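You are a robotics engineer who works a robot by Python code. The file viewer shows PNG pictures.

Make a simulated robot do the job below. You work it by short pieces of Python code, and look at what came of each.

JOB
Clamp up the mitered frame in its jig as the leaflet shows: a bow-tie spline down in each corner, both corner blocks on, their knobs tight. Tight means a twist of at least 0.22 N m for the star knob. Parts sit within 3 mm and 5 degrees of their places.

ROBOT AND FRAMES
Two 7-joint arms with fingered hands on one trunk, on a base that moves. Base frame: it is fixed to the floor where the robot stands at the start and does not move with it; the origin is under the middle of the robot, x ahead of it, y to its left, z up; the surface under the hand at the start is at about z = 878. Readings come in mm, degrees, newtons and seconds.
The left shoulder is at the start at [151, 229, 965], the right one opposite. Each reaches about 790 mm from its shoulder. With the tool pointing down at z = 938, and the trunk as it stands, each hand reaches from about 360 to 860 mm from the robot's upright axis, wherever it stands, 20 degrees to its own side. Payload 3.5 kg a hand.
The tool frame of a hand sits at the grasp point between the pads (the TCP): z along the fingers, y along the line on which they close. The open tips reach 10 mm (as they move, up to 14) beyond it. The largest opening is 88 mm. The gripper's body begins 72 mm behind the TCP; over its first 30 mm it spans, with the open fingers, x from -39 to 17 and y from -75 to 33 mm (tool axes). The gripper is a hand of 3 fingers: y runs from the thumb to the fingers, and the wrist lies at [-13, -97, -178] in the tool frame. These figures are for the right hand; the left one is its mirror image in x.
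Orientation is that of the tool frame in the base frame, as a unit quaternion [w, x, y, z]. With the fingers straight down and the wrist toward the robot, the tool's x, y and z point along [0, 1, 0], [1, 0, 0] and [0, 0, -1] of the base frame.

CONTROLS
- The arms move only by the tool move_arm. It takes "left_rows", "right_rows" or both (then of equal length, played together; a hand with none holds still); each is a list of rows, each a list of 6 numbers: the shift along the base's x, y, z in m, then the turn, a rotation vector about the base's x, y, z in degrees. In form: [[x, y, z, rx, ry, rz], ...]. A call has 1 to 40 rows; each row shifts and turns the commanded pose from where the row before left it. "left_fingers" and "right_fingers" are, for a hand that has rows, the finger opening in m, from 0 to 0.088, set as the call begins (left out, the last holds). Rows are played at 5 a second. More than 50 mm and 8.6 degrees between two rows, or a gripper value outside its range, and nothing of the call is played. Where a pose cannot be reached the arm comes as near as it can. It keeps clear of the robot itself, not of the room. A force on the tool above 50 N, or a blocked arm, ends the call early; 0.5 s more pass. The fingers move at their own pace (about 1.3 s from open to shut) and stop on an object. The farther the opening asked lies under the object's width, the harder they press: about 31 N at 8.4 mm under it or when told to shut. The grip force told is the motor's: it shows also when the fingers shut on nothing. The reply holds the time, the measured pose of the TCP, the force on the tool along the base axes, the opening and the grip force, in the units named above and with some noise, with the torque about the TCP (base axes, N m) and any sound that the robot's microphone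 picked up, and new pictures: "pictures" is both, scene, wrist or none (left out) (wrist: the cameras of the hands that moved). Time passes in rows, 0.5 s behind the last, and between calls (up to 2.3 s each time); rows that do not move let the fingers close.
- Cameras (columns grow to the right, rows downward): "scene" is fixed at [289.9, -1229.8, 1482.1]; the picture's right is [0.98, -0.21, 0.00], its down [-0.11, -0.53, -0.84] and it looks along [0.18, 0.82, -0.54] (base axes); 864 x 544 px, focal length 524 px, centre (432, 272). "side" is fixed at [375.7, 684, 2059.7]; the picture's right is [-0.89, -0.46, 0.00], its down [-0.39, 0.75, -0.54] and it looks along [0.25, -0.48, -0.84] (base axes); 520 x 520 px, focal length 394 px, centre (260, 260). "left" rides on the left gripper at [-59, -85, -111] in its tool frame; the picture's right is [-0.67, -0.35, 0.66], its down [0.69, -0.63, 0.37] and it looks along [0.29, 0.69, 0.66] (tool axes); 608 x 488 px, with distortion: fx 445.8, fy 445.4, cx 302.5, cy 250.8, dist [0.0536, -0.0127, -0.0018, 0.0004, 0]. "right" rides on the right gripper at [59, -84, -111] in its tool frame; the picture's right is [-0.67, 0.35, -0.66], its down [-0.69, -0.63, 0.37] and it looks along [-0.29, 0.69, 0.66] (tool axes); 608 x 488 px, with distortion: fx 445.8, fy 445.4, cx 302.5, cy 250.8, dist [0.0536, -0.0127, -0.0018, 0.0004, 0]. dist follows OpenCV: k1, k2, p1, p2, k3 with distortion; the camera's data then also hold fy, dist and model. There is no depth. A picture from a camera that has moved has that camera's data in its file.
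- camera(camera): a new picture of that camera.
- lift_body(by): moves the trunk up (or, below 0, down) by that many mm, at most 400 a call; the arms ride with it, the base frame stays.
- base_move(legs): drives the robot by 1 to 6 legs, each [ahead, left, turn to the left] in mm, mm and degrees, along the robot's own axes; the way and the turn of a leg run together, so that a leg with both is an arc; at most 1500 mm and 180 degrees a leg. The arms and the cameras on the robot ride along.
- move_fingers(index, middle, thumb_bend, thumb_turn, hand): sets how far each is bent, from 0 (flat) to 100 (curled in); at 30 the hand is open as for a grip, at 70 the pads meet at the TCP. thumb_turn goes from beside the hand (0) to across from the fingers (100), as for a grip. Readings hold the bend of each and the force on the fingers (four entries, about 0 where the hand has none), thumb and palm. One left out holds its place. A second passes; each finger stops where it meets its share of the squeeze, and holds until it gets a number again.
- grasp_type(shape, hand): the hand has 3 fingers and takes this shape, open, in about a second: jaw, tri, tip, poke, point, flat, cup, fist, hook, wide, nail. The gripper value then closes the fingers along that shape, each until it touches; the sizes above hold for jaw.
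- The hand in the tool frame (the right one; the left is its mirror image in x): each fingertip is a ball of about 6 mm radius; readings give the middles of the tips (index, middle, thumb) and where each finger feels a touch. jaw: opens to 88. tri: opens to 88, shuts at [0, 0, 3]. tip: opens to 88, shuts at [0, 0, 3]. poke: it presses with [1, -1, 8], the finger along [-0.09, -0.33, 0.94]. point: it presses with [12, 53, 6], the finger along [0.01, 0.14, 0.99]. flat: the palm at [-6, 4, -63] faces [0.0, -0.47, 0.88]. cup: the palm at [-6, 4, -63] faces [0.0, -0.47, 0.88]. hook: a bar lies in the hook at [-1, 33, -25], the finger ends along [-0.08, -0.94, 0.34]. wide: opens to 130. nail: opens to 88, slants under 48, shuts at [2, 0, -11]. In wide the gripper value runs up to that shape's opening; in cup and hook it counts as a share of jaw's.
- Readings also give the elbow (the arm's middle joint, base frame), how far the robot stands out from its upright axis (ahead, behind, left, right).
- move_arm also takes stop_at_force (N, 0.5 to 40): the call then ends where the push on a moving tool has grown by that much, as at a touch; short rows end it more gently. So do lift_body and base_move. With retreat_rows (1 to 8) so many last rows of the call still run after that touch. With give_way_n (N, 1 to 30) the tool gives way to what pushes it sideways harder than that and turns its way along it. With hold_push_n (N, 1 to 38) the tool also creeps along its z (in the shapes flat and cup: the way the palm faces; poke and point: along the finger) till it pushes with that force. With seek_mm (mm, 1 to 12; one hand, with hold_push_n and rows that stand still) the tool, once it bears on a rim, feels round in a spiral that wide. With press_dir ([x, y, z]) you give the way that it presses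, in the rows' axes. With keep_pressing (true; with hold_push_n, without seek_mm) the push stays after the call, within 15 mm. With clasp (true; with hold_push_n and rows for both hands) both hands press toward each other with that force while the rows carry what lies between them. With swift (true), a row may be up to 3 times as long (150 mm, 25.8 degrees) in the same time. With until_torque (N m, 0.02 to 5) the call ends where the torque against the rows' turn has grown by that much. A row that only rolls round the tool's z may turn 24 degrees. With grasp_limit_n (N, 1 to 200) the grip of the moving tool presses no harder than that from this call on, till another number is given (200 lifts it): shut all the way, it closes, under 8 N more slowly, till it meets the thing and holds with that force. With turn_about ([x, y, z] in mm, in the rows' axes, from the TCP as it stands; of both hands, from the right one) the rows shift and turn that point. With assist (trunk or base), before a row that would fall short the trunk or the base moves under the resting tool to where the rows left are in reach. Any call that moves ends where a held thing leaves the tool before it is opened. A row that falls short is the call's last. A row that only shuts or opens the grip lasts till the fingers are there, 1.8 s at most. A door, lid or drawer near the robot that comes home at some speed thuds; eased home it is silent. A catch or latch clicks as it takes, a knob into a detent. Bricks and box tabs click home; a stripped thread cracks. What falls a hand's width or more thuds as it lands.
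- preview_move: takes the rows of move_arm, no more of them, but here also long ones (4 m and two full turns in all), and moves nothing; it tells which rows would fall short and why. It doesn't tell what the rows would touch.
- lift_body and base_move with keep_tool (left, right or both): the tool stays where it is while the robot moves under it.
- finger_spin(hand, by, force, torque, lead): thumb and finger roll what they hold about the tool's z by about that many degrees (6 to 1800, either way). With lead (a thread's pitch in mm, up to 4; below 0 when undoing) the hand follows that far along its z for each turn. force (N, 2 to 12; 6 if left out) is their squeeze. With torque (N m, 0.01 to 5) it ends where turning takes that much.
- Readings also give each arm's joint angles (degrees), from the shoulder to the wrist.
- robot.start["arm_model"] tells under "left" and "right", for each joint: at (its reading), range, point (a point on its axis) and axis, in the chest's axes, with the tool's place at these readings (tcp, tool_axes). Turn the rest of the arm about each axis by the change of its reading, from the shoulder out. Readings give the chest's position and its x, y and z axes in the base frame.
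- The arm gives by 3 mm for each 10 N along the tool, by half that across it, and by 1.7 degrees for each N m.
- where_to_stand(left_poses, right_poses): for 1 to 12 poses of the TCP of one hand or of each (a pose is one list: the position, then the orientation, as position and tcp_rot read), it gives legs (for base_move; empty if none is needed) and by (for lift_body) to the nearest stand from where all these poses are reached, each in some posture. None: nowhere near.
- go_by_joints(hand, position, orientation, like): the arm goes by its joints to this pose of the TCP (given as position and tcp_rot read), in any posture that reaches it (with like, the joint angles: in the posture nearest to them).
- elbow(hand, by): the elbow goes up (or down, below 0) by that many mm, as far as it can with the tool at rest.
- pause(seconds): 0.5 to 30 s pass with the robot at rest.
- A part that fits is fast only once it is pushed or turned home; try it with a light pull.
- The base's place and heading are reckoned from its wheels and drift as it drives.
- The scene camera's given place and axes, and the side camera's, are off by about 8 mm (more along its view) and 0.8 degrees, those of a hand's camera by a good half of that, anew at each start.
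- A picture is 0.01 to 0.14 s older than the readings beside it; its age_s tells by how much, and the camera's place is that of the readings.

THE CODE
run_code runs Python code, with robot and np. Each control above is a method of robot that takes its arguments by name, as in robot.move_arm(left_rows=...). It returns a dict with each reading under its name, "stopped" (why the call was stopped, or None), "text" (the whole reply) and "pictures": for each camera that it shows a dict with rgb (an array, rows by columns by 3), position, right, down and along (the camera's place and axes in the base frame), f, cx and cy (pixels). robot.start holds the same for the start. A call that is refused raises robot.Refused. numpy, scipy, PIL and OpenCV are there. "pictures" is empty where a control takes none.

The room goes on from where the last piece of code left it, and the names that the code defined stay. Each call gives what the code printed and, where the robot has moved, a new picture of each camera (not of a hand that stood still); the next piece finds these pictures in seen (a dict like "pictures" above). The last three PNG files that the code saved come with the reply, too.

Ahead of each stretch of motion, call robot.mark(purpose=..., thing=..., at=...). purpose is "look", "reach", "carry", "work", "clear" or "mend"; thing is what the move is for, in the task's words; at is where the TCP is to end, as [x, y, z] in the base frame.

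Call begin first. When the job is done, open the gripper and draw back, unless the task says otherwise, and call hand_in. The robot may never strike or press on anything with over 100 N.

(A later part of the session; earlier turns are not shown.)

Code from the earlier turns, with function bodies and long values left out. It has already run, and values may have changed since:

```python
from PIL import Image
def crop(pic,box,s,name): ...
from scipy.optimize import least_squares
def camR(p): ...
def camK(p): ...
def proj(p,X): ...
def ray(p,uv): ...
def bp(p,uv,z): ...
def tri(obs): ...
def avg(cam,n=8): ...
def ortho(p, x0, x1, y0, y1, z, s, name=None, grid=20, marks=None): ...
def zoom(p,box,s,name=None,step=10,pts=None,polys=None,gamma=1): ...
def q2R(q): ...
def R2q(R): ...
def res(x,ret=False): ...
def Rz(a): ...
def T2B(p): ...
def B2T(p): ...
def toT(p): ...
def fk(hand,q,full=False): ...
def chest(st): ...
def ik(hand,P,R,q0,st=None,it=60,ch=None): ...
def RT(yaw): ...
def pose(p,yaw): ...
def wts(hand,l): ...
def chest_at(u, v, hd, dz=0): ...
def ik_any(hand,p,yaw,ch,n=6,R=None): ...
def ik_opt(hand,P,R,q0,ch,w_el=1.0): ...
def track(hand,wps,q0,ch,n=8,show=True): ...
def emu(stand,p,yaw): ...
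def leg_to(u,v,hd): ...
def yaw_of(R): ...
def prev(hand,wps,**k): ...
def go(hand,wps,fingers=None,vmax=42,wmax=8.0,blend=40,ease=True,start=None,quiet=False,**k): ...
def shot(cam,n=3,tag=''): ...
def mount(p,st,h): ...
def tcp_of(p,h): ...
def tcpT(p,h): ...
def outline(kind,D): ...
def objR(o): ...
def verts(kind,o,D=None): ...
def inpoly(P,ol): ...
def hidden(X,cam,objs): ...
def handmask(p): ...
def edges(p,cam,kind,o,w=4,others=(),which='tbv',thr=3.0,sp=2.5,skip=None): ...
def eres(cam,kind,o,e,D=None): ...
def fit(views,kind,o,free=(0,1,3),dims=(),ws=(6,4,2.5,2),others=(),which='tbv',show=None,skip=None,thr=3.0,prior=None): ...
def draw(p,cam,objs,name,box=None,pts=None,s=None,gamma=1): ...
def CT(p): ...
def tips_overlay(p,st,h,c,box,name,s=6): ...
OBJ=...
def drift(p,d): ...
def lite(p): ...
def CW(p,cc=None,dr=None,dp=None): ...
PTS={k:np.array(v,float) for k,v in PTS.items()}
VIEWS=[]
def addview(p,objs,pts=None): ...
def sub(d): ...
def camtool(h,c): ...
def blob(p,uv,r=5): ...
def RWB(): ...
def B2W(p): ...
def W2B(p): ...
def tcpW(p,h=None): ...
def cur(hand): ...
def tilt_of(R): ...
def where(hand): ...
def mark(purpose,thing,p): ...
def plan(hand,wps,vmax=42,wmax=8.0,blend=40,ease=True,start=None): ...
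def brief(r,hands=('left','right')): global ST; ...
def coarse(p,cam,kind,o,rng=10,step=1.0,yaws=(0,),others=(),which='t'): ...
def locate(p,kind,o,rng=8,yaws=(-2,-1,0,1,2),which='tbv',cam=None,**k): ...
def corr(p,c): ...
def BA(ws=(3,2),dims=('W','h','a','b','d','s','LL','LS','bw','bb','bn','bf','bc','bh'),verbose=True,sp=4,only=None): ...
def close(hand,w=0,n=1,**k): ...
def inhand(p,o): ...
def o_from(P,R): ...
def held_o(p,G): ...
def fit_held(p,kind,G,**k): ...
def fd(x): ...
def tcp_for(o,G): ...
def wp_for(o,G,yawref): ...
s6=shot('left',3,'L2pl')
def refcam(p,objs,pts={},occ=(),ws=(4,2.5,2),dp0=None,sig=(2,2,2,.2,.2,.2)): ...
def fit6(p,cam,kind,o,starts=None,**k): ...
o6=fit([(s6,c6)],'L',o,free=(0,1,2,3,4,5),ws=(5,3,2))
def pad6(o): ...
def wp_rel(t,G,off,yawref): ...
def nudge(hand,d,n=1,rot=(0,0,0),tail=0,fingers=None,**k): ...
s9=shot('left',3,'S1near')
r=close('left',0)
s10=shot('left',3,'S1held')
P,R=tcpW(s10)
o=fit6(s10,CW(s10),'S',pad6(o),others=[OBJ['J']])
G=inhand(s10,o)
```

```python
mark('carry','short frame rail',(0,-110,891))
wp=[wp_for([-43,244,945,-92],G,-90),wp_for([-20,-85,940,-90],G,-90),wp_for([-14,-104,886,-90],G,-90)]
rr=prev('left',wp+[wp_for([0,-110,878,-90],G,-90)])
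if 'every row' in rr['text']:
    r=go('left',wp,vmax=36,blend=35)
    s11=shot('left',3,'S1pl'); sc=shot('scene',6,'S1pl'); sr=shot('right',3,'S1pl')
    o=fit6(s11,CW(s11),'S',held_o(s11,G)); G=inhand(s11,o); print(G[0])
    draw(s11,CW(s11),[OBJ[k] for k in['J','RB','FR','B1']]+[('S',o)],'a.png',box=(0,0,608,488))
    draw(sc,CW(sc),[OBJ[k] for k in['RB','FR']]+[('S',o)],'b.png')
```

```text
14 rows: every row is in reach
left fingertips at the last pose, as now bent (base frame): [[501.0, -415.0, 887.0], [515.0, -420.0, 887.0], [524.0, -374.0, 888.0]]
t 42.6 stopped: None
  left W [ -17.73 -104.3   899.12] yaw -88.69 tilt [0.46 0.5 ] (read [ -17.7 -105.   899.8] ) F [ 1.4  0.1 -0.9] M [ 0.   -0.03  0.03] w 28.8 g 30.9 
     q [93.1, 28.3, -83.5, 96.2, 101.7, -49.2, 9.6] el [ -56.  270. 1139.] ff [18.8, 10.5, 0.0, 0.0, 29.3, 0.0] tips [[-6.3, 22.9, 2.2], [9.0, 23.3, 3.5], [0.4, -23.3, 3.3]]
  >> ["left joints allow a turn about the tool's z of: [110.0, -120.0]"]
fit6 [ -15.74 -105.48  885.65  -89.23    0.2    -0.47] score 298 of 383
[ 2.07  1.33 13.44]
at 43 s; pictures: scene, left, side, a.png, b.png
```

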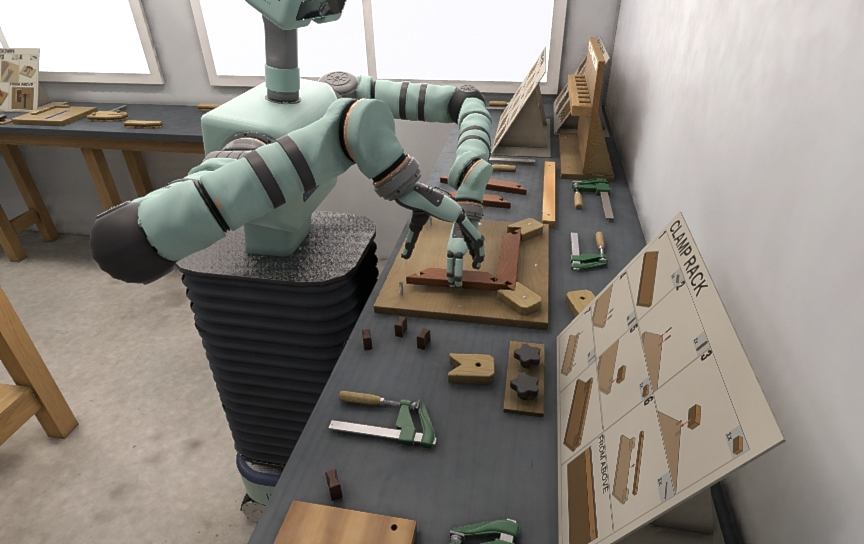

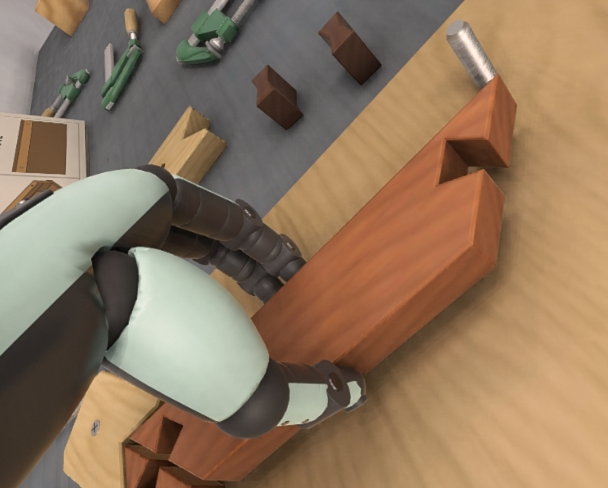

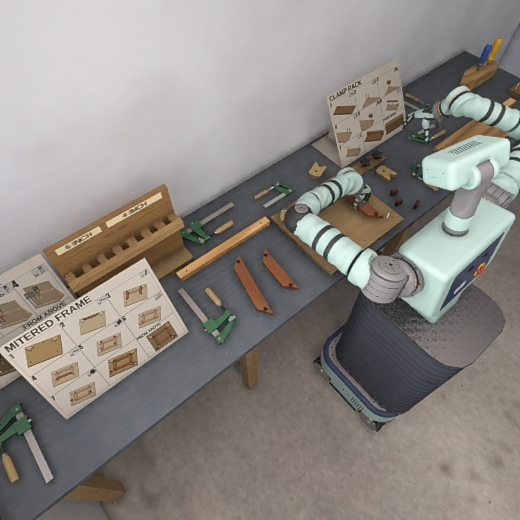

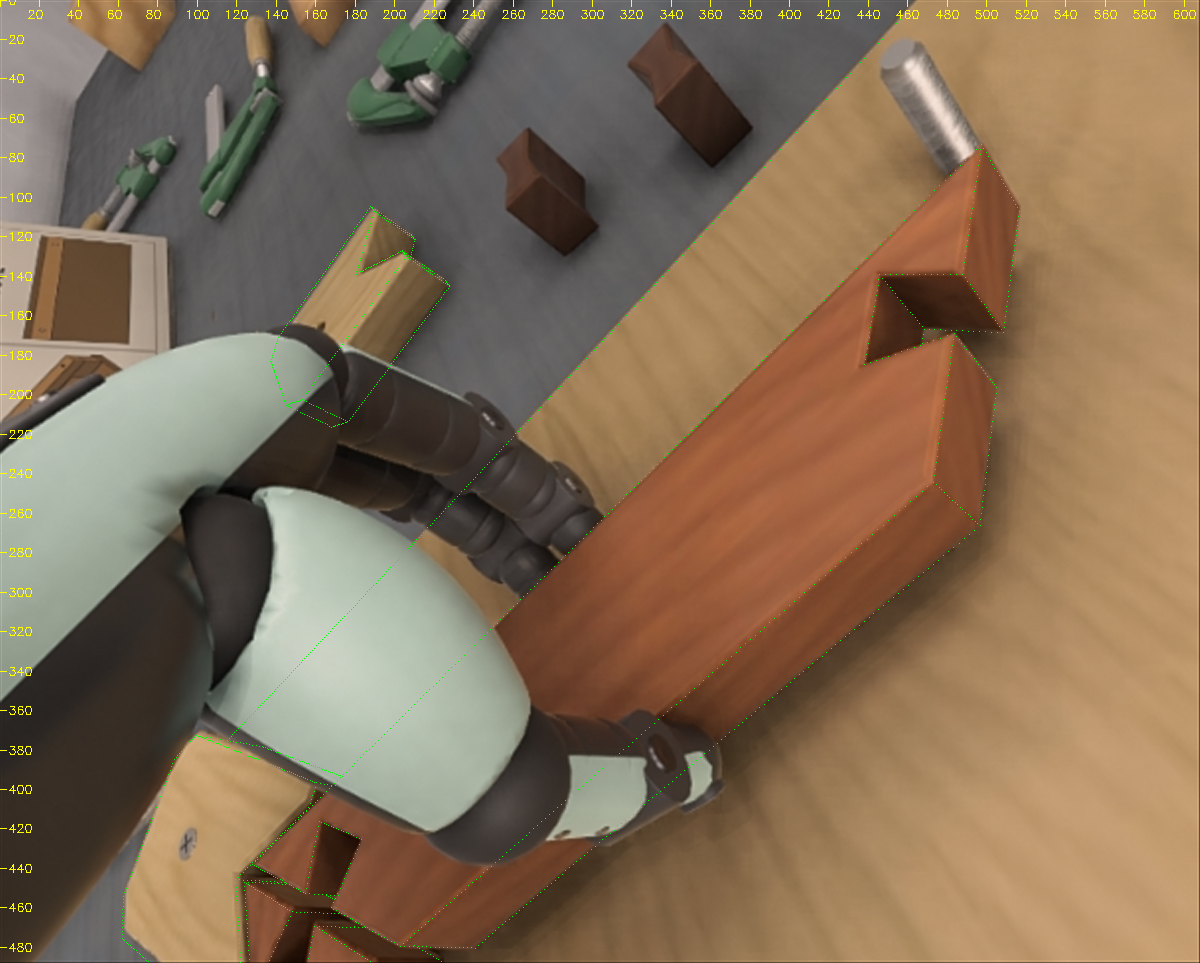

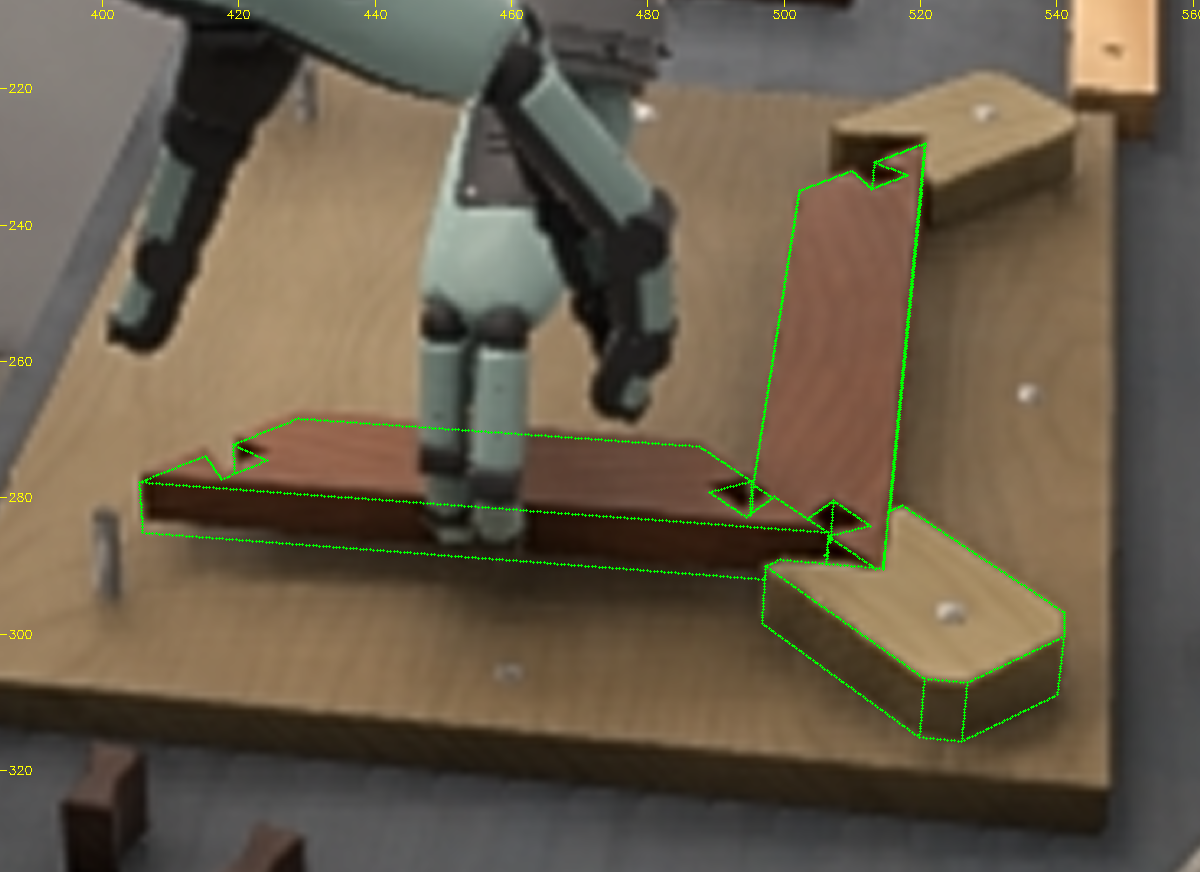

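```python
def center_of(p,uv,r,s=14,name='a.png'):
    return zoom(p,(int(uv[0]-r),int(uv[1]-r),int(uv[0]+r),int(uv[1]+r)),s,name,step=5,pts=[uv])
v=addview(s6,['J','FL','FR'],{'SB':blob(s6,(266.5,196.5),9)}); v['occ']=[('L',o6)]
v=addview(s9,['J','S1','FL'],{'SR':blob(s9,(145.5,72.5),4),'stL':(337.5,48.0)})
v=addview(s11,['J','FR','B1'],{'BR':blob(s11,(95,427.5),10),'stR':(456.7,29.2)}); v['occ']=[('S',o),OBJ['RB']]
i1=center_of(s9,(337.5,48),22,name=None); i2=center_of(s11,(456.7,29.2),22,name=None); Image.fromarray(np.hstack([i1,i2])).save('a.png')
BA(ws=(5,3,2))
```

```text
left [ 0.96 -0.21 -5.5  -0.32 -0.07  0.52 -0.63] +- [0.43 0.48 0.89 0.11 0.07 0.09 0.23]
right [-1.26 -1.34  7.21 -0.06  0.3   0.12  0.35] +- [0.62 0.59 1.3  0.14 0.1  0.1  0.28]
scene [ 4.26  3.93  2.97 -0.36 -1.07  0.74 -0.1 ] +- [1.68 1.04 4.49 0.06 0.09 0.07 0.44]
side [ 1.39 -1.69 -1.02  0.14 -0.32 -0.33 -0.08] +- [4.8  5.06 6.91 0.2  0.2  0.12 0.51]
stand 0 [-1.81 -0.64  1.17  0.05  0.06  0.23] +- [1.05 0.88 0.67 0.05 0.06 0.14]
stand 1 [ 0.84 10.88  1.28  0.09  0.05  0.67] +- [1.12 0.72 0.69 0.05 0.07 0.15]
stand 2 [0.35 3.18 1.15 0.03 0.06 0.85] +- [0.58 0.49 0.65 0.05 0.06 0.13]
B1 [  52.56 -327.36  860.   -173.62]; B2 [ 229.53 -109.31  860.    -69.41]; FL [ 120.24  149.99  878.   -134.94]; FR [ 120.02 -149.89  878.    135.26]; L1 [ -18.01  441.17  860.   -102.1 ]; L2 [-82.17 804.49 860.     0.1 ]; L2b [-66.4  889.19 860.    -0.49]; S1 [-43.23 233.41 860.   -91.51]; S2 [-30.91 331.27 860.   -94.56]; 
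{'BL': [120.3, 149.9, 898.7], 'BR': [120.0, -149.9, 898.8], 'SB': [140.3, -0.0, 878.7], 'SF': [-140.6, 1.1, 878.5], 'SL': [0.4, 170.2, 878.7], 'SR': [0.1, -170.2, 878.6], 'bat': [164.9, 242.4, 880.4], 'bat2': [166.2, 578.2, 881.4], 'stL': [-120.3, 149.4, 907.7], 'stR': [-119.9, -149.8, 906.7]}
{'W': 39.9, 'h': 17.84, 'a': 4.91, 'b': 8.14, 'd': 13.25, 's': 28.02, 'LL': 260.01, 'LS': 199.99, 'bw': 25.97, 'bb': 25.87, 'bn': 27.59, 'bf': 48.07, 'bc': 8.07, 'bh': 19.85}
left A0 [-0.2  -0.12  0.59 -0.   -0.03 -0.01] {'J': (37, 0.06), 'FL': (42, 0.08), 'L1': (137, 0.09), 'S1': (144, 0.24), 'S2': (131, 0.12)} {}
right A0 [-0.3   0.65 -0.06 -0.03 -0.02 -0.03] {'J': (71, 0.05), 'FL': (59, 0.15), 'FR': (55, 0.13)} {}
scene A0 [0. 0. 0. 0. 0. 0.] {'J': (153, 0.11), 'FL': (17, 0.1), 'FR': (22, 0.07), 'B1': (39, 0.09), 'L1': (60, 0.14), 'S2': (50, 0.14)} {}
side A2 [0. 0. 0. 0. 0. 0.] {'J': (94, 0.3), 'FR': (5, 0.1), 'L1': (40, 0.14), 'S1': (29, 0.1), 'S2': (30, 0.09), 'B2': (7, 0.24)} {}
right A2 [-0.38  0.38  0.53 -0.01 -0.03 -0.  ] {'J': (49, 0.05), 'FL': (85, 0.11), 'FR': (56, 0.13)} {}
left A2 [-0.43 -0.11  0.06  0.02 -0.03  0.05] {'L1': (92, 0.16), 'S2': (37, 0.19)} {}
left L2pre [-0.45 -0.24 -0.45  0.   -0.02  0.01] {'L2': (162, 0.11)} {}
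left L2near [ 0.09  0.05  0.09 -0.01  0.02 -0.  ] {'L2b': (148, 0.2)} {}
right afterL [ 0.49 -0.09 -0.7   0.04  0.03 -0.04] {'J': (53, 0.09), 'FL': (85, 0.09), 'FR': (56, 0.08)} {}
left A3 [ 0.51  0.53 -0.2  -0.02  0.02  0.03] {'J': (30, 0.07)} {}
right A3 [ 0.18 -0.44  0.72 -0.02  0.03  0.08] {'J': (17, 0.25), 'B1': (142, 0.2), 'B2': (78, 0.16), 'FR': (10, 0.17)} {}
left L2pl [-0.2  -0.32 -0.31 -0.    0.02 -0.05] {'J': (17, 0.04), 'FL': (47, 0.19), 'FR': (40, 0.12)} {}
left S1near [ 0.04 -0.58  0.91 -0.03  0.02 -0.02] {'J': (67, 0.28), 'S1': (105, 0.85), 'FL': (29, 0.13)} {}
left S1pl [ 0.09  0.55 -1.18  0.04 -0.03 -0.  ] {'J': (17, 0.11), 'FR': (60, 0.32), 'B1': (74, 0.41)} {}
tips [[0.1, 0.6], [-0.2, -1.1], [2.2, 1.4], [0.3, -0.1], [-3.3, -1.2], [0.8, -1.1], [-1.0, -0.4]]
at 43 s; pictures: a.png
```

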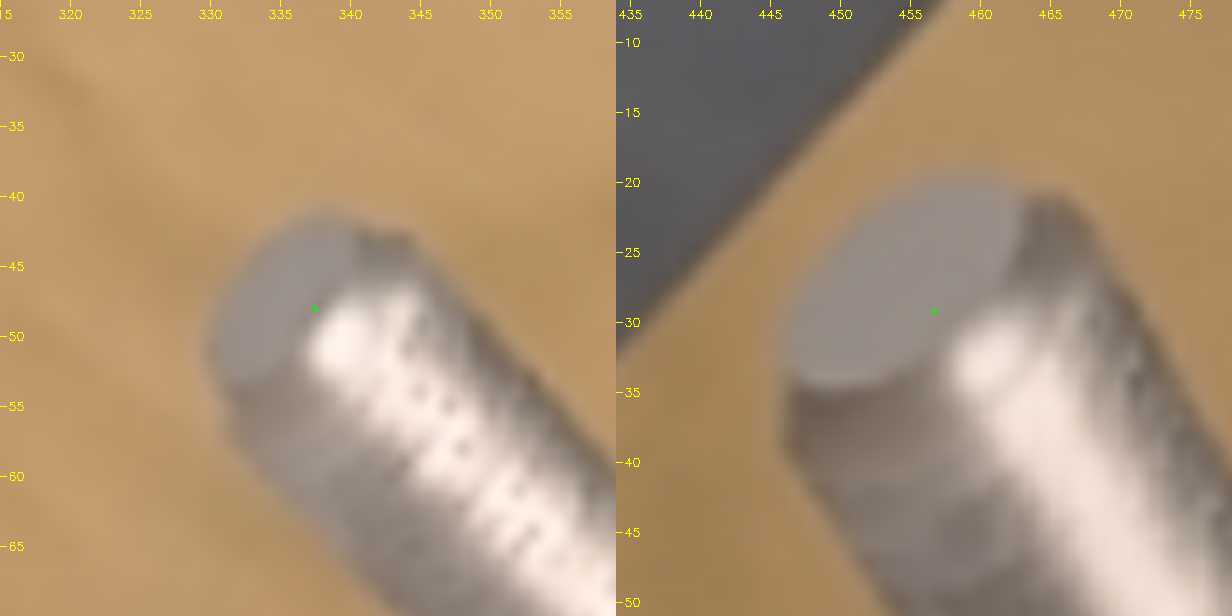

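```python
VIEWS[-2]['pts']['stL']=(335.3,47.2); VIEWS[-1]['pts']['stR']=(454.3,27.0)
VIEWS[-2]['dp'][:3]=camR(CW(s9))@np.array([.7,2.8,0]); VIEWS[-2]['dp'][3:]=0
BA(ws=(5,3,2))
o=fit6(s11,CW(s11),'S',held_o(s11,G),starts=[np.zeros(6)]); G=inhand(s11,o)
c11=CW(s11,dp=VIEWS[-1]['dp']); o11=fit6(s11,c11,'S',o,starts=[np.zeros(6)])
orb=fit([(s11,c11),(sc,CW(sc))],'L',OBJ['RB'][1],ws=(3,2),which='t',others=[('S',o11),OBJ['FR'],OBJ['FL']])
osc=fit([(s11,c11),(sc,CW(sc))],'S',o11,free=(0,1,2,3,4,5),ws=(2,2),others=[OBJ['FR']])
draw(s11,c11,[('L',orb),OBJ['FR'],('S',o11)],'a.png',box=(50,360,250,488))
draw(sc,CW(sc),[('L',orb),OBJ['FR'],('S',o11)],'b.png')
```

```text
left [ 1.21 -0.31 -6.59 -0.35 -0.11  0.45 -0.52] +- [0.43 0.48 0.86 0.11 0.07 0.09 0.21]
right [-1.21 -1.16  7.   -0.02  0.32  0.16  0.33] +- [0.62 0.59 1.3  0.13 0.1  0.1  0.28]
scene [ 3.69  3.23  1.57 -0.4  -1.05  0.75  0.02] +- [1.67 1.04 4.48 0.06 0.08 0.07 0.44]
side [ 2.8  -1.34 -0.45  0.15 -0.35 -0.39 -0.02] +- [4.81 5.04 6.91 0.2  0.2  0.12 0.51]
stand 0 [-1.78 -0.93  0.7   0.04  0.02  0.32] +- [1.04 0.88 0.67 0.05 0.06 0.14]
stand 1 [ 0.74 10.77  0.79  0.06  0.02  0.72] +- [1.12 0.72 0.69 0.05 0.07 0.15]
stand 2 [0.66 3.67 0.75 0.02 0.03 0.71] +- [0.58 0.49 0.65 0.05 0.06 0.13]
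B1 [  52.13 -327.32  860.   -173.76]; B2 [ 229.85 -109.45  860.    -69.46]; FL [ 120.1   149.97  878.   -134.94]; FR [ 119.96 -149.91  878.    135.28]; L1 [ -19.04  440.57  860.   -101.89]; L2 [-83.85 804.   860.     0.25]; L2b [-68.32 888.52 860.    -0.32]; S1 [-43.79 232.72 860.   -91.36]; S2 [-31.63 330.7  860.   -94.35]; 
{'BL': [120.2, 149.9, 898.7], 'BR': [119.9, -149.9, 898.8], 'SB': [140.2, -0.0, 878.7], 'SF': [-140.7, 1.1, 878.5], 'SL': [0.1, 169.9, 878.8], 'SR': [0.0, -170.2, 878.6], 'bat': [164.6, 242.5, 880.2], 'bat2': [165.1, 578.4, 880.8], 'stL': [-120.1, 149.3, 907.4], 'stR': [-120.1, -150.0, 907.8]}
{'W': 39.84, 'h': 17.76, 'a': 4.95, 'b': 8.06, 'd': 13.27, 's': 28.06, 'LL': 260.01, 'LS': 200.06, 'bw': 25.98, 'bb': 25.91, 'bn': 27.61, 'bf': 48.08, 'bc': 7.96, 'bh': 19.82}
left A0 [-0.07 -0.08  0.72 -0.01 -0.04 -0.02] {'J': (37, 0.23), 'FL': (42, 0.09), 'L1': (137, 0.08), 'S1': (144, 0.2), 'S2': (131, 0.13)} {}
right A0 [-0.41  0.7   0.02 -0.03 -0.03 -0.01] {'J': (71, 0.05), 'FL': (59, 0.17), 'FR': (55, 0.13)} {}
scene A0 [0. 0. 0. 0. 0. 0.] {'J': (153, 0.09), 'FL': (18, 0.1), 'FR': (22, 0.1), 'B1': (39, 0.09), 'L1': (61, 0.13), 'S2': (50, 0.13)} {}
side A2 [0. 0. 0. 0. 0. 0.] {'J': (93, 0.24), 'FR': (6, 0.13), 'L1': (41, 0.17), 'S1': (29, 0.07), 'S2': (30, 0.11), 'B2': (7, 0.18)} {}
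right A2 [-0.35  0.37  0.49 -0.01 -0.02  0.01] {'J': (49, 0.06), 'FL': (85, 0.11), 'FR': (56, 0.13)} {}
left A2 [-0.36 -0.06  0.18  0.   -0.04  0.03] {'L1': (92, 0.16), 'S2': (37, 0.17)} {}
left L2pre [-0.33 -0.18 -0.33  0.   -0.02  0.01] {'L2': (161, 0.09)} {}
left L2near [ 0.09  0.05  0.09 -0.01  0.02 -0.  ] {'L2b': (148, 0.19)} {}
right afterL [ 0.53 -0.09 -0.74  0.04  0.04 -0.03] {'J': (53, 0.07), 'FL': (85, 0.09), 'FR': (57, 0.08)} {}
left A3 [ 0.66  0.54 -0.4  -0.03  0.02  0.01] {'J': (30, 0.07)} {}
right A3 [ 0.49 -0.31  0.69 -0.02  0.03  0.04] {'J': (17, 0.19), 'B1': (142, 0.2), 'B2': (78, 0.18), 'FR': (10, 0.18)} {}
left L2pl [-0.22 -0.36 -0.05 -0.01  0.01 -0.06] {'J': (17, 0.04), 'FL': (47, 0.24), 'FR': (40, 0.14)} {}
left S1near [ 0.46  0.08 -0.23  0.02  0.02  0.06] {'J': (72, 0.17), 'S1': (230, 0.29), 'FL': (36, 0.23)} {}
left S1pl [-0.39 -0.06 -0.57  0.03  0.01 -0.02] {'J': (17, 0.03), 'FR': (60, 0.32), 'B1': (74, 0.34)} {}
tips [[-0.1, 0.6], [-0.3, -1.2], [1.9, 1.4], [0.1, -0.2], [-4.4, -2.3], [0.5, -1.2], [-1.4, -0.6]]
fit6 [ -16.16 -103.63  886.04  -89.36    0.04   -0.38] score 311 of 384
fit6 [ -16.18 -103.46  886.69  -89.36    0.02   -0.34] score 311 of 384
L [ 80.77   0.67 878.     0.37] {} n [34, 44] med 0.28
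S [ -16.16 -103.4   886.81  -89.44   -0.03   -0.26] {} n [383, 108] med 0.28
at 43 s; pictures: a.png, b.png
```

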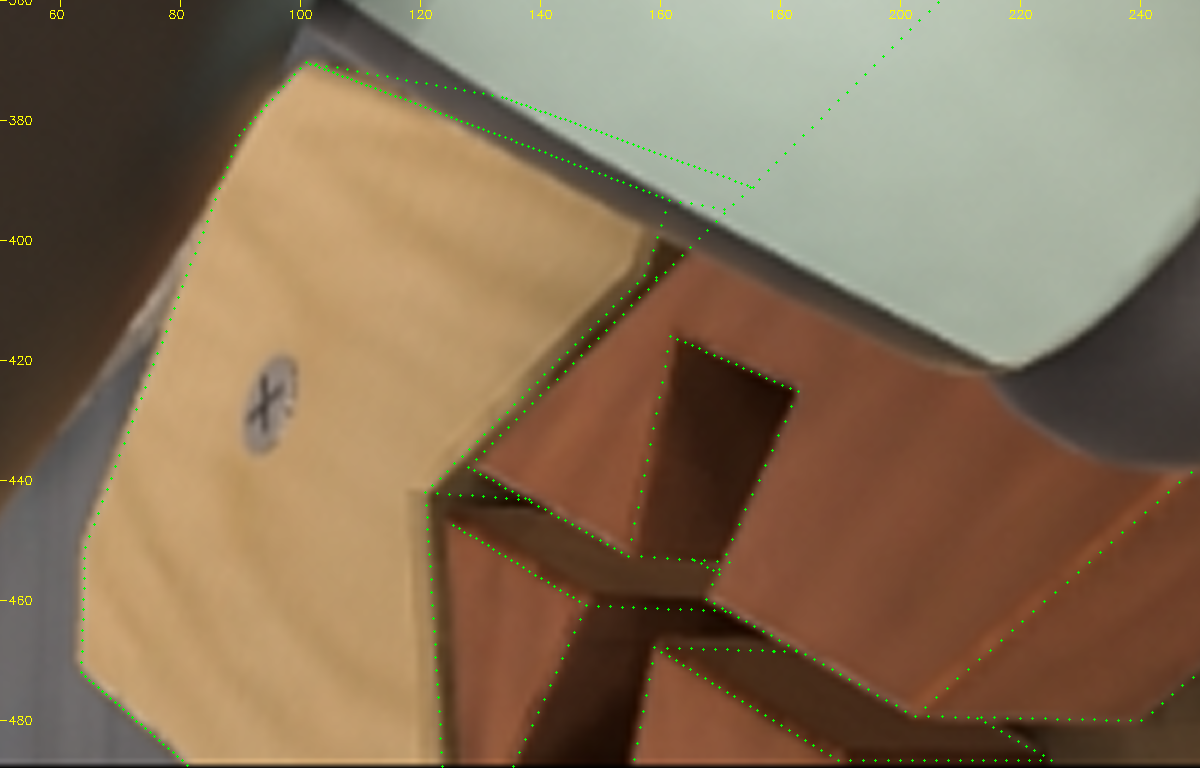

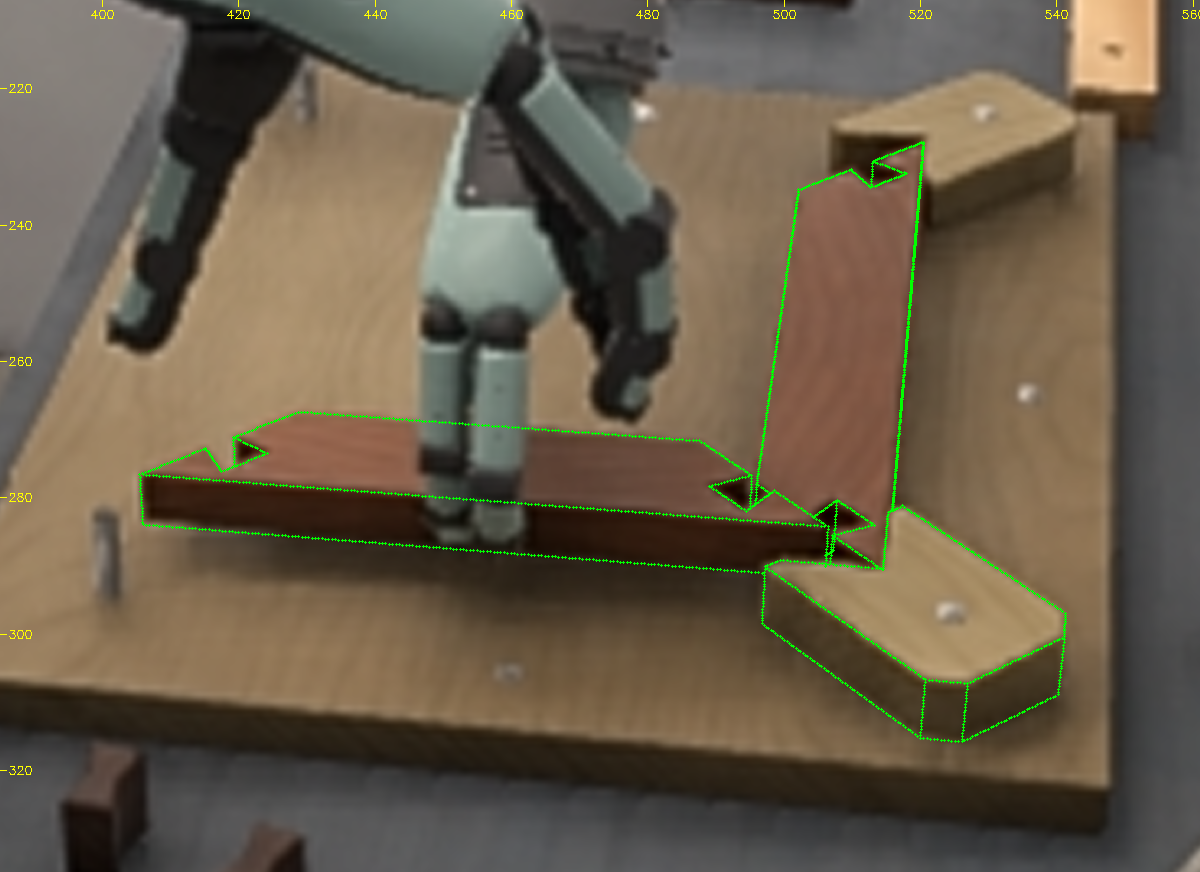

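```python
off=o-osc; print(off)
wp=[wp_rel([-7,-109.6,879.6,-90],G,off,-90),wp_rel([1.2,-110.0,879.0,-90],G,off,-90)]
r=go('left',wp,vmax=5,wmax=1.5,blend=3,stop_at_force=3)
s12=shot('left',3,'S1in'); sc=shot('scene',6,'S1in')
o=fit6(s12,CW(s12),'S',held_o(s12,G),others=[OBJ['FR']]); G=inhand(s12,o); print(G[0])
def ortho_w(p,cam,u,v,z,half,s,name=None,polys=None,grid=10):
    q=dict(cam); q['rgb']=p['rgb']; return ortho(q,u-half,u+half,v-half,v+half,z,s,name,grid=grid,marks=polys)
zoom(s12,(50,360,250,488),6,'a.png',step=20,gamma=.7)
zoom(s12,(400,0,600,150),6,'b.png',step=20)
print(proj(CW(s12,dp=VIEWS[-1]['dp']),[PTS['stR'],PTS['BR']]))
```

```text
[-0.   -0.23 -0.77  0.08  0.07 -0.12]
t 44.9 stopped: stopped in row 7 (left hand): the force on the tool changed by as much as was asked; the commanded pose now lies on the row's line, as far along as the tool got
  left W [  -0.94 -110.38  891.75] yaw -89.76 tilt [0.43 0.58] (read [  -1.8 -111.6  890.1] ) F [-0.8 -0.2  0. ] M [-0.   -0.02 -0.13] w 28.5 g 31.2 
     q [91.7, 26.0, -82.5, 90.4, 105.1, -50.4, 3.5] el [ -53.  266. 1126.] ff [18.7, 11.7, 0.0, 0.1, 29.3, 0.0] tips [[-6.3, 22.9, 2.2], [7.5, 23.0, 3.5], [-0.9, -22.9, 2.9]]
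  >> ["left joints allow a turn about the tool's z of: [90.0, -120.0]", "stopped in row 7 (left hand): the force on the tool changed by as much as was asked; the commanded pose now lies on the row's line, as far along as the tool got"]
fit6 [  -0.41 -110.51  879.08  -89.91    0.02    0.25] score 314 of 388
[ 0.66  0.23 12.66]
[[497.38 -28.35]
 [ 99.29 424.1 ]]
at 45 s; pictures: scene, left, side, a.png, b.png
```

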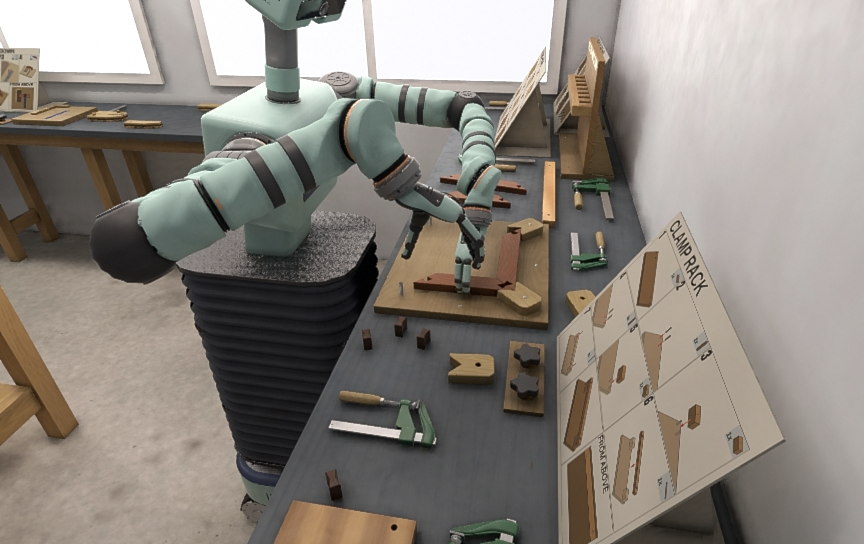

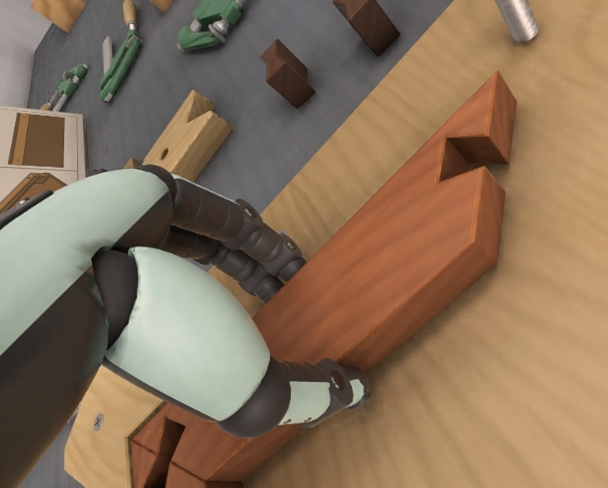

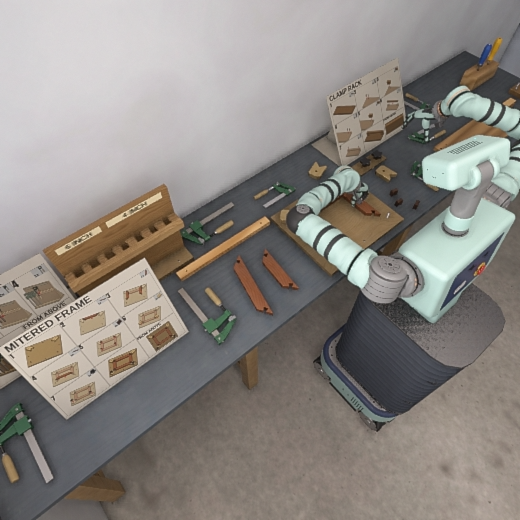

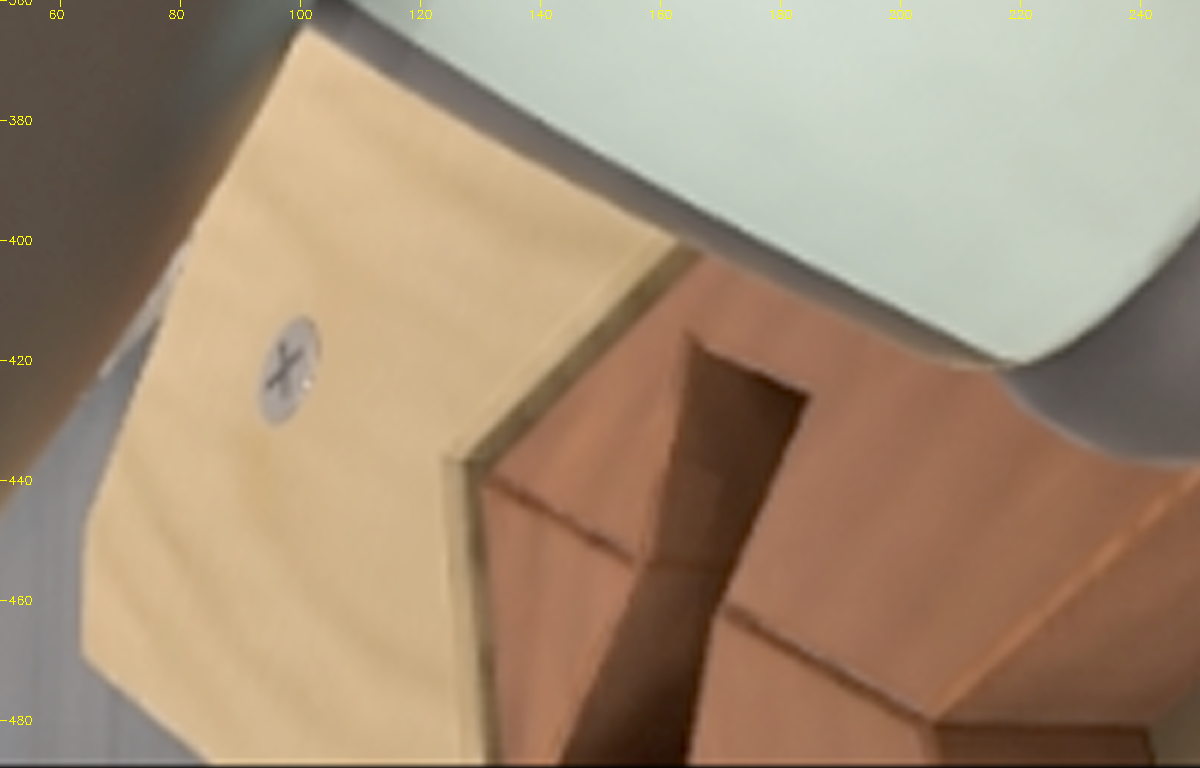

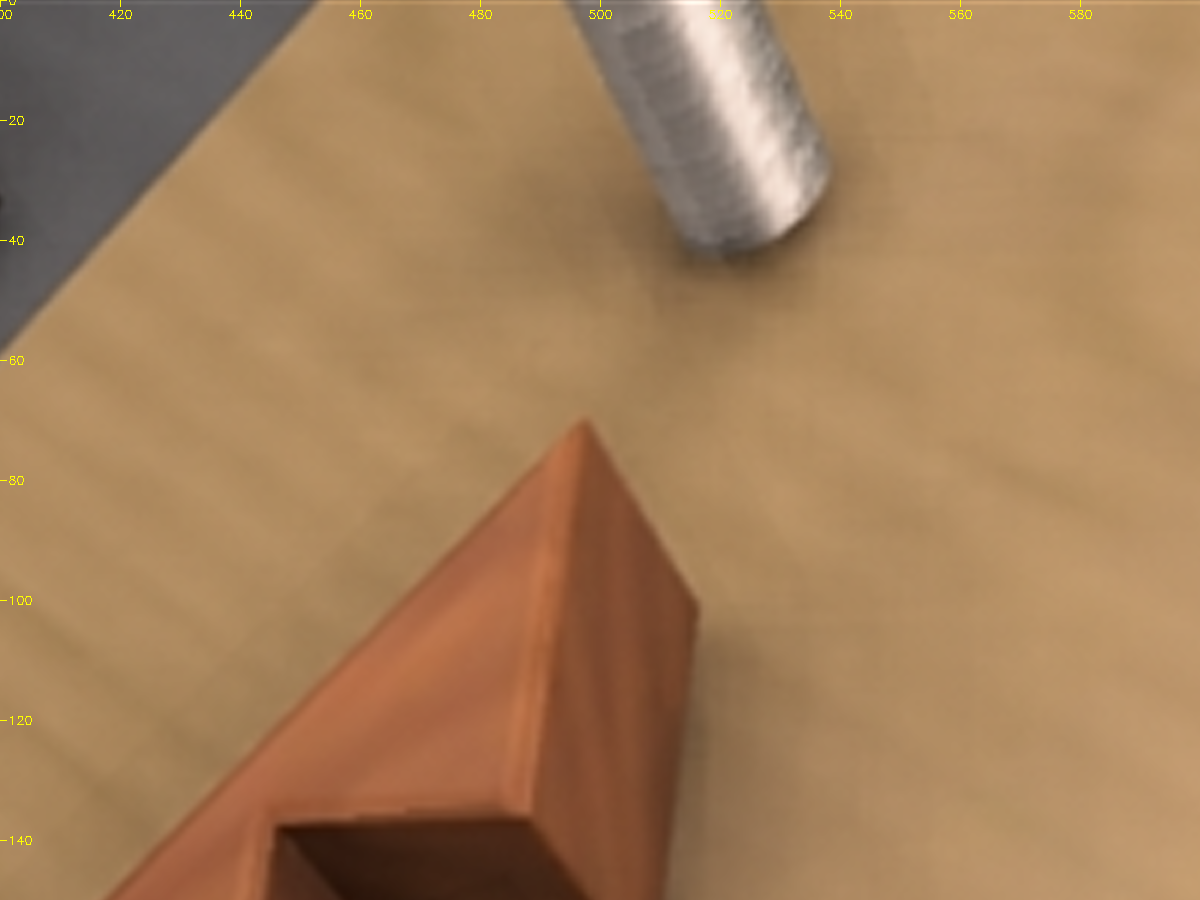

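```python
mark('clear','short frame rail',(0,-110,940))
r=close('left',52)
s13=shot('left',3,'S1rel'); sc=shot('scene',6,'S1rel')
def refcam(p,objs,pts={},occ=(),ws=(4,2.5,2),dp0=None,sig=(1,1,1,.05,.05,.05)):
    dp=np.zeros(6) if dp0 is None else dp0.copy(); c0=CW(p); sig=np.array(sig,float)
    objs=[(n,OBJ[n]) if isinstance(n,str) else ('',n) for n in objs]
    for w in ws:
        c=corr(c0,dp); es=[edges(p,c,*ob,w=w,others=[b for m,b in objs if b is not ob]+list(occ),thr=4,which='t' if n=='J' else 'tv') for n,ob in objs]
        def f(x):
            c=corr(c0,x); r=[eres(c,*ob,e) for (n,ob),e in zip(objs,es) if len(e)]
            for n,uv in pts.items(): r.append(np.tile(proj(c,PTS[n])-uv,12))
            r.append(np.tile(x/sig*.1,50))
            return np.concatenate(r)
        sl=least_squares(f,dp,loss='cauchy',f_scale=max(.5,w/4)); dp=sl.x
    print('refcam shift',camR(c0).T@dp[:3],'rot',dp[3:],'n',[len(e) for e in es],{n:np.round(proj(corr(c0,dp),PTS[n])-uv,1).tolist() for n,uv in pts.items()})
    p['dp']=dp; return corr(c0,dp)
c13=refcam(s13,['J','FR','B1'],{'BR':blob(s13,(98,422),10)},occ=[('S',o),OBJ['RB']],dp0=VIEWS[-1]['dp'])
o13=locate(s13,'S',[0,-110,878,-90],rng=3,cam=c13,others=[OBJ['FR'],OBJ['RB']],show='a.png')
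osc=locate(sc,'S',o13,rng=2,others=[OBJ['FR'],OBJ['RB']])
OBJ['RR']=('S',o13)
S2=OBJ['S2'][1]
wp=[((0,-108,950),-90),((S2[0],S2[1]-20,960),S2[3]),((S2[0],S2[1],874),S2[3]),((S2[0],S2[1],950),S2[3]),((-10,200,970),-180),((-10,105,940),-270),((0,110,891),-270)]
rows,Q=plan('left',wp,vmax=80,wmax=16,ease=False); print(len(rows)); print(robot.preview_move(left_rows=rows)['text'])
```

```text
t 46.4 stopped: None
  left W [   0.93 -110.29  890.98] yaw -89.48 tilt [0.3  0.54] (read [  -1.5 -111.4  890.3] ) F [ 0.2 -0.   0.2] M [-0.01 -0.05  0.01] w 52.7 g 0.1 
     q [91.8, 26.0, -82.5, 90.5, 104.9, -50.3, 3.9] el [ -53.  266. 1126.] ff [0.0, 0.1, 0.1, 0.0, 0.0, 0.0] tips [[-4.3, 31.6, 2.5], [8.6, 31.9, 3.1], [0.0, -33.7, 1.8]]
  >> ["left joints allow a turn about the tool's z of: [90.0, -120.0]"]
refcam shift [-0.82  0.78  0.74] rot [-0.01  0.08 -0.03] n [18, 79, 116] {'BR': [-0.0, 0.1]}
S [   0.38 -109.47  878.    -90.25] {} n [391] med 0.38
S [   0.36 -108.19  878.    -90.08] {} n [106] med 0.13
19
left hand would fall short: row 11, 12, 13, 14, 15, 16, 17, 18 (row 11: joint 5 at its end (1 is at the shoulder); short by 21.0 mm and 14.0 degrees; another posture of the arm reaches the last pose; with assist the robot looks for a place from which the rows are in reach)
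left fingertips at the last pose, as now bent (base frame): [[621.0, -166.0, 887.0], [608.0, -161.0, 887.0], [591.0, -224.0, 888.0]]
at 46 s; pictures: scene, left, side, a.png
```

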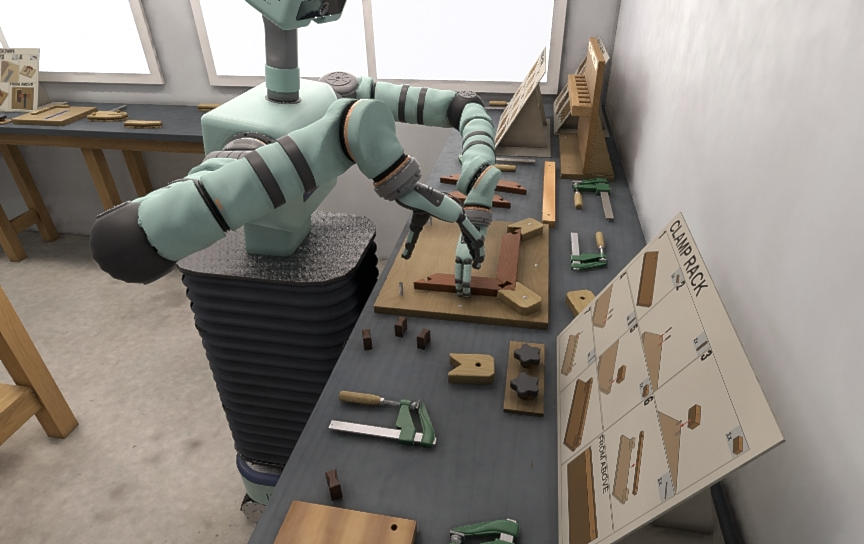

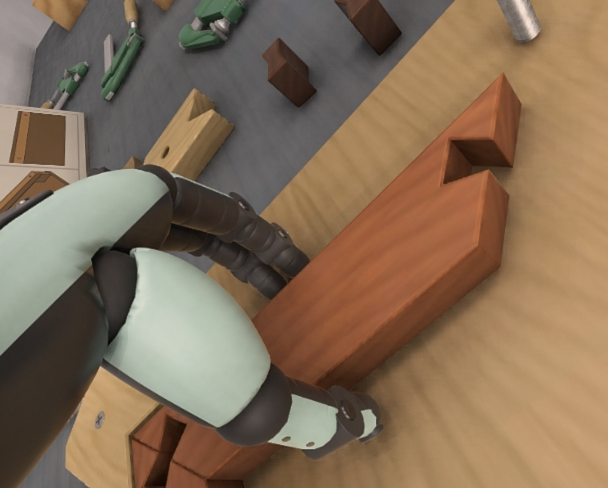

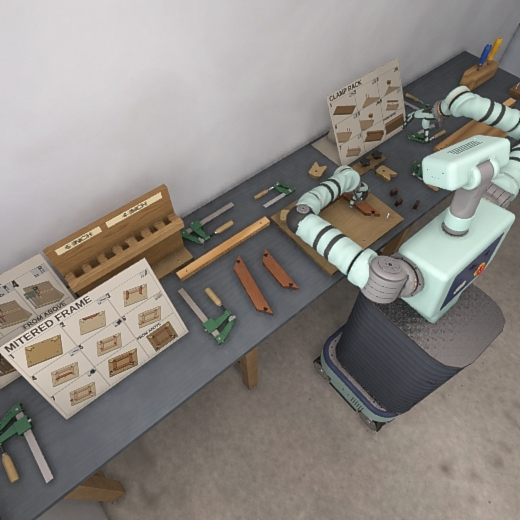

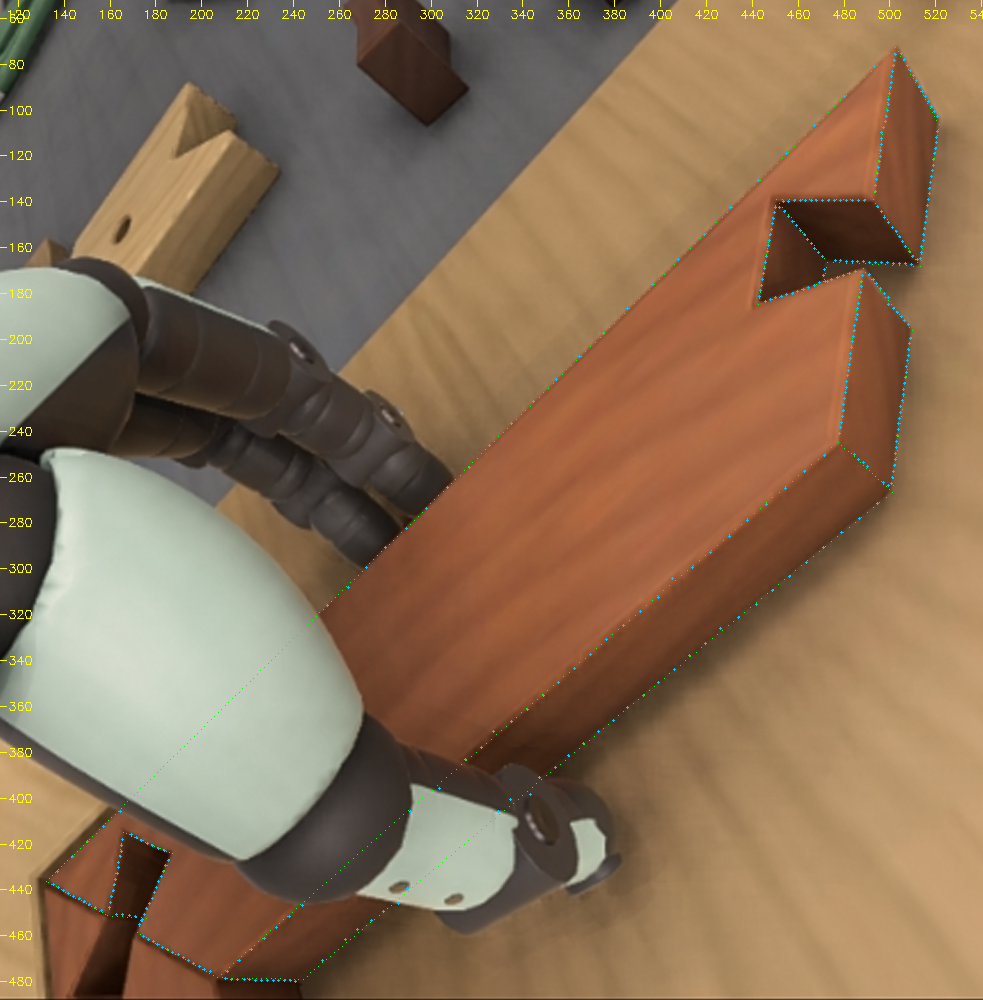

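```python
def pv(hand,wp,tag='',vmax=80,wmax=16):
    rows,Q=plan(hand,wp,vmax=vmax,wmax=wmax,ease=False); t=robot.preview_move(**{hand+'_rows':rows})['text'].split('\n')[0]; print(tag,len(rows),t[:260]); return t,Q
pre=[((0,-108,950),-90),((S2[0],S2[1]-20,960),S2[3]),((S2[0],S2[1],874),S2[3]),((S2[0],S2[1],940),S2[3])]
for c in[(-30,100),(-30,20),(-60,-30),(20,40),(-80,40),(0,-40)]:
    pv('left',pre+[((c[0],c[1]+40,940),-120),((c[0],c[1],935),-180),((c[0],c[1]+20,935),-235),((-10,105,925),-270),((0,110,891),-270)],str(c))
for c in[(-30,100),(20,40)]:
    pv('left',pre+[((c[0],c[1]+40,940),-60),((c[0],c[1],935),0),((-10,105,925),90),((0,110,891),90)],'pos'+str(c))
```

```text
(-30, 100) 19 left hand would fall short: row 14, 15, 16, 17, 18 (row 14: joint 5 at its end (1 is at the shoulder); short by 3.0 mm and 17.0 degrees; another posture of the arm reaches the last pose; with assist the robot looks for a place from which the rows are in reach)
(-30, 20) 20 left hand would fall short: row 15, 16, 17, 18, 19, 20 (row 15: joint 5 at its end (1 is at the shoulder); short by 1.0 mm and 14.0 degrees; another posture of the arm reaches the last pose; with assist the robot looks for a place from which the rows are in re
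(-60, -30) 21 left hand would fall short: row 16, 17, 18, 19, 20, 21 (row 16: joint 5 at its end (1 is at the shoulder); short by 0.0 mm and 7.0 degrees; another posture of the arm reaches the last pose; with assist the robot looks for a place from which the rows are in rea
(20, 40) 20 left hand would fall short: row 14, 15, 16, 17, 18, 19, 20 (row 14: joint 5 at its end (1 is at the shoulder); short by 4.0 mm and 9.0 degrees; another posture of the arm reaches the last pose; with assist the robot looks for a place from which the rows are in
(-80, 40) 20 left hand would fall short: row 16, 17, 18 (row 16: joint 5 at its end (1 is at the shoulder); short by 5.0 mm and 16.0 degrees; another posture of the arm reaches the last pose; with assist the robot looks for a place from which the rows are in reach)
(0, -40) 21 left hand would fall short: row 16, 17, 18, 19, 20, 21 (row 16: joint 5 at its end (1 is at the shoulder); short by 2.0 mm and 16.0 degrees; another posture of the arm reaches the last pose; with assist the robot looks for a place from which the rows are in re
pos(-30, 100) 20 left hand would fall short: row 19, 20 (row 19: the arm would meet the robot's body; short by 4.0 mm and 9.0 degrees; another posture of the arm reaches the last pose; with assist the robot looks for a place from which the rows are in reach)
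pos(20, 40) 20 left hand would fall short: row 19, 20 (row 19: the arm would meet the robot's body; short by 8.0 mm and 10.0 degrees; another posture of the arm reaches the last pose; with assist the robot looks for a place from which the rows are in reach)
at 46 s; pictures: scene, side
```

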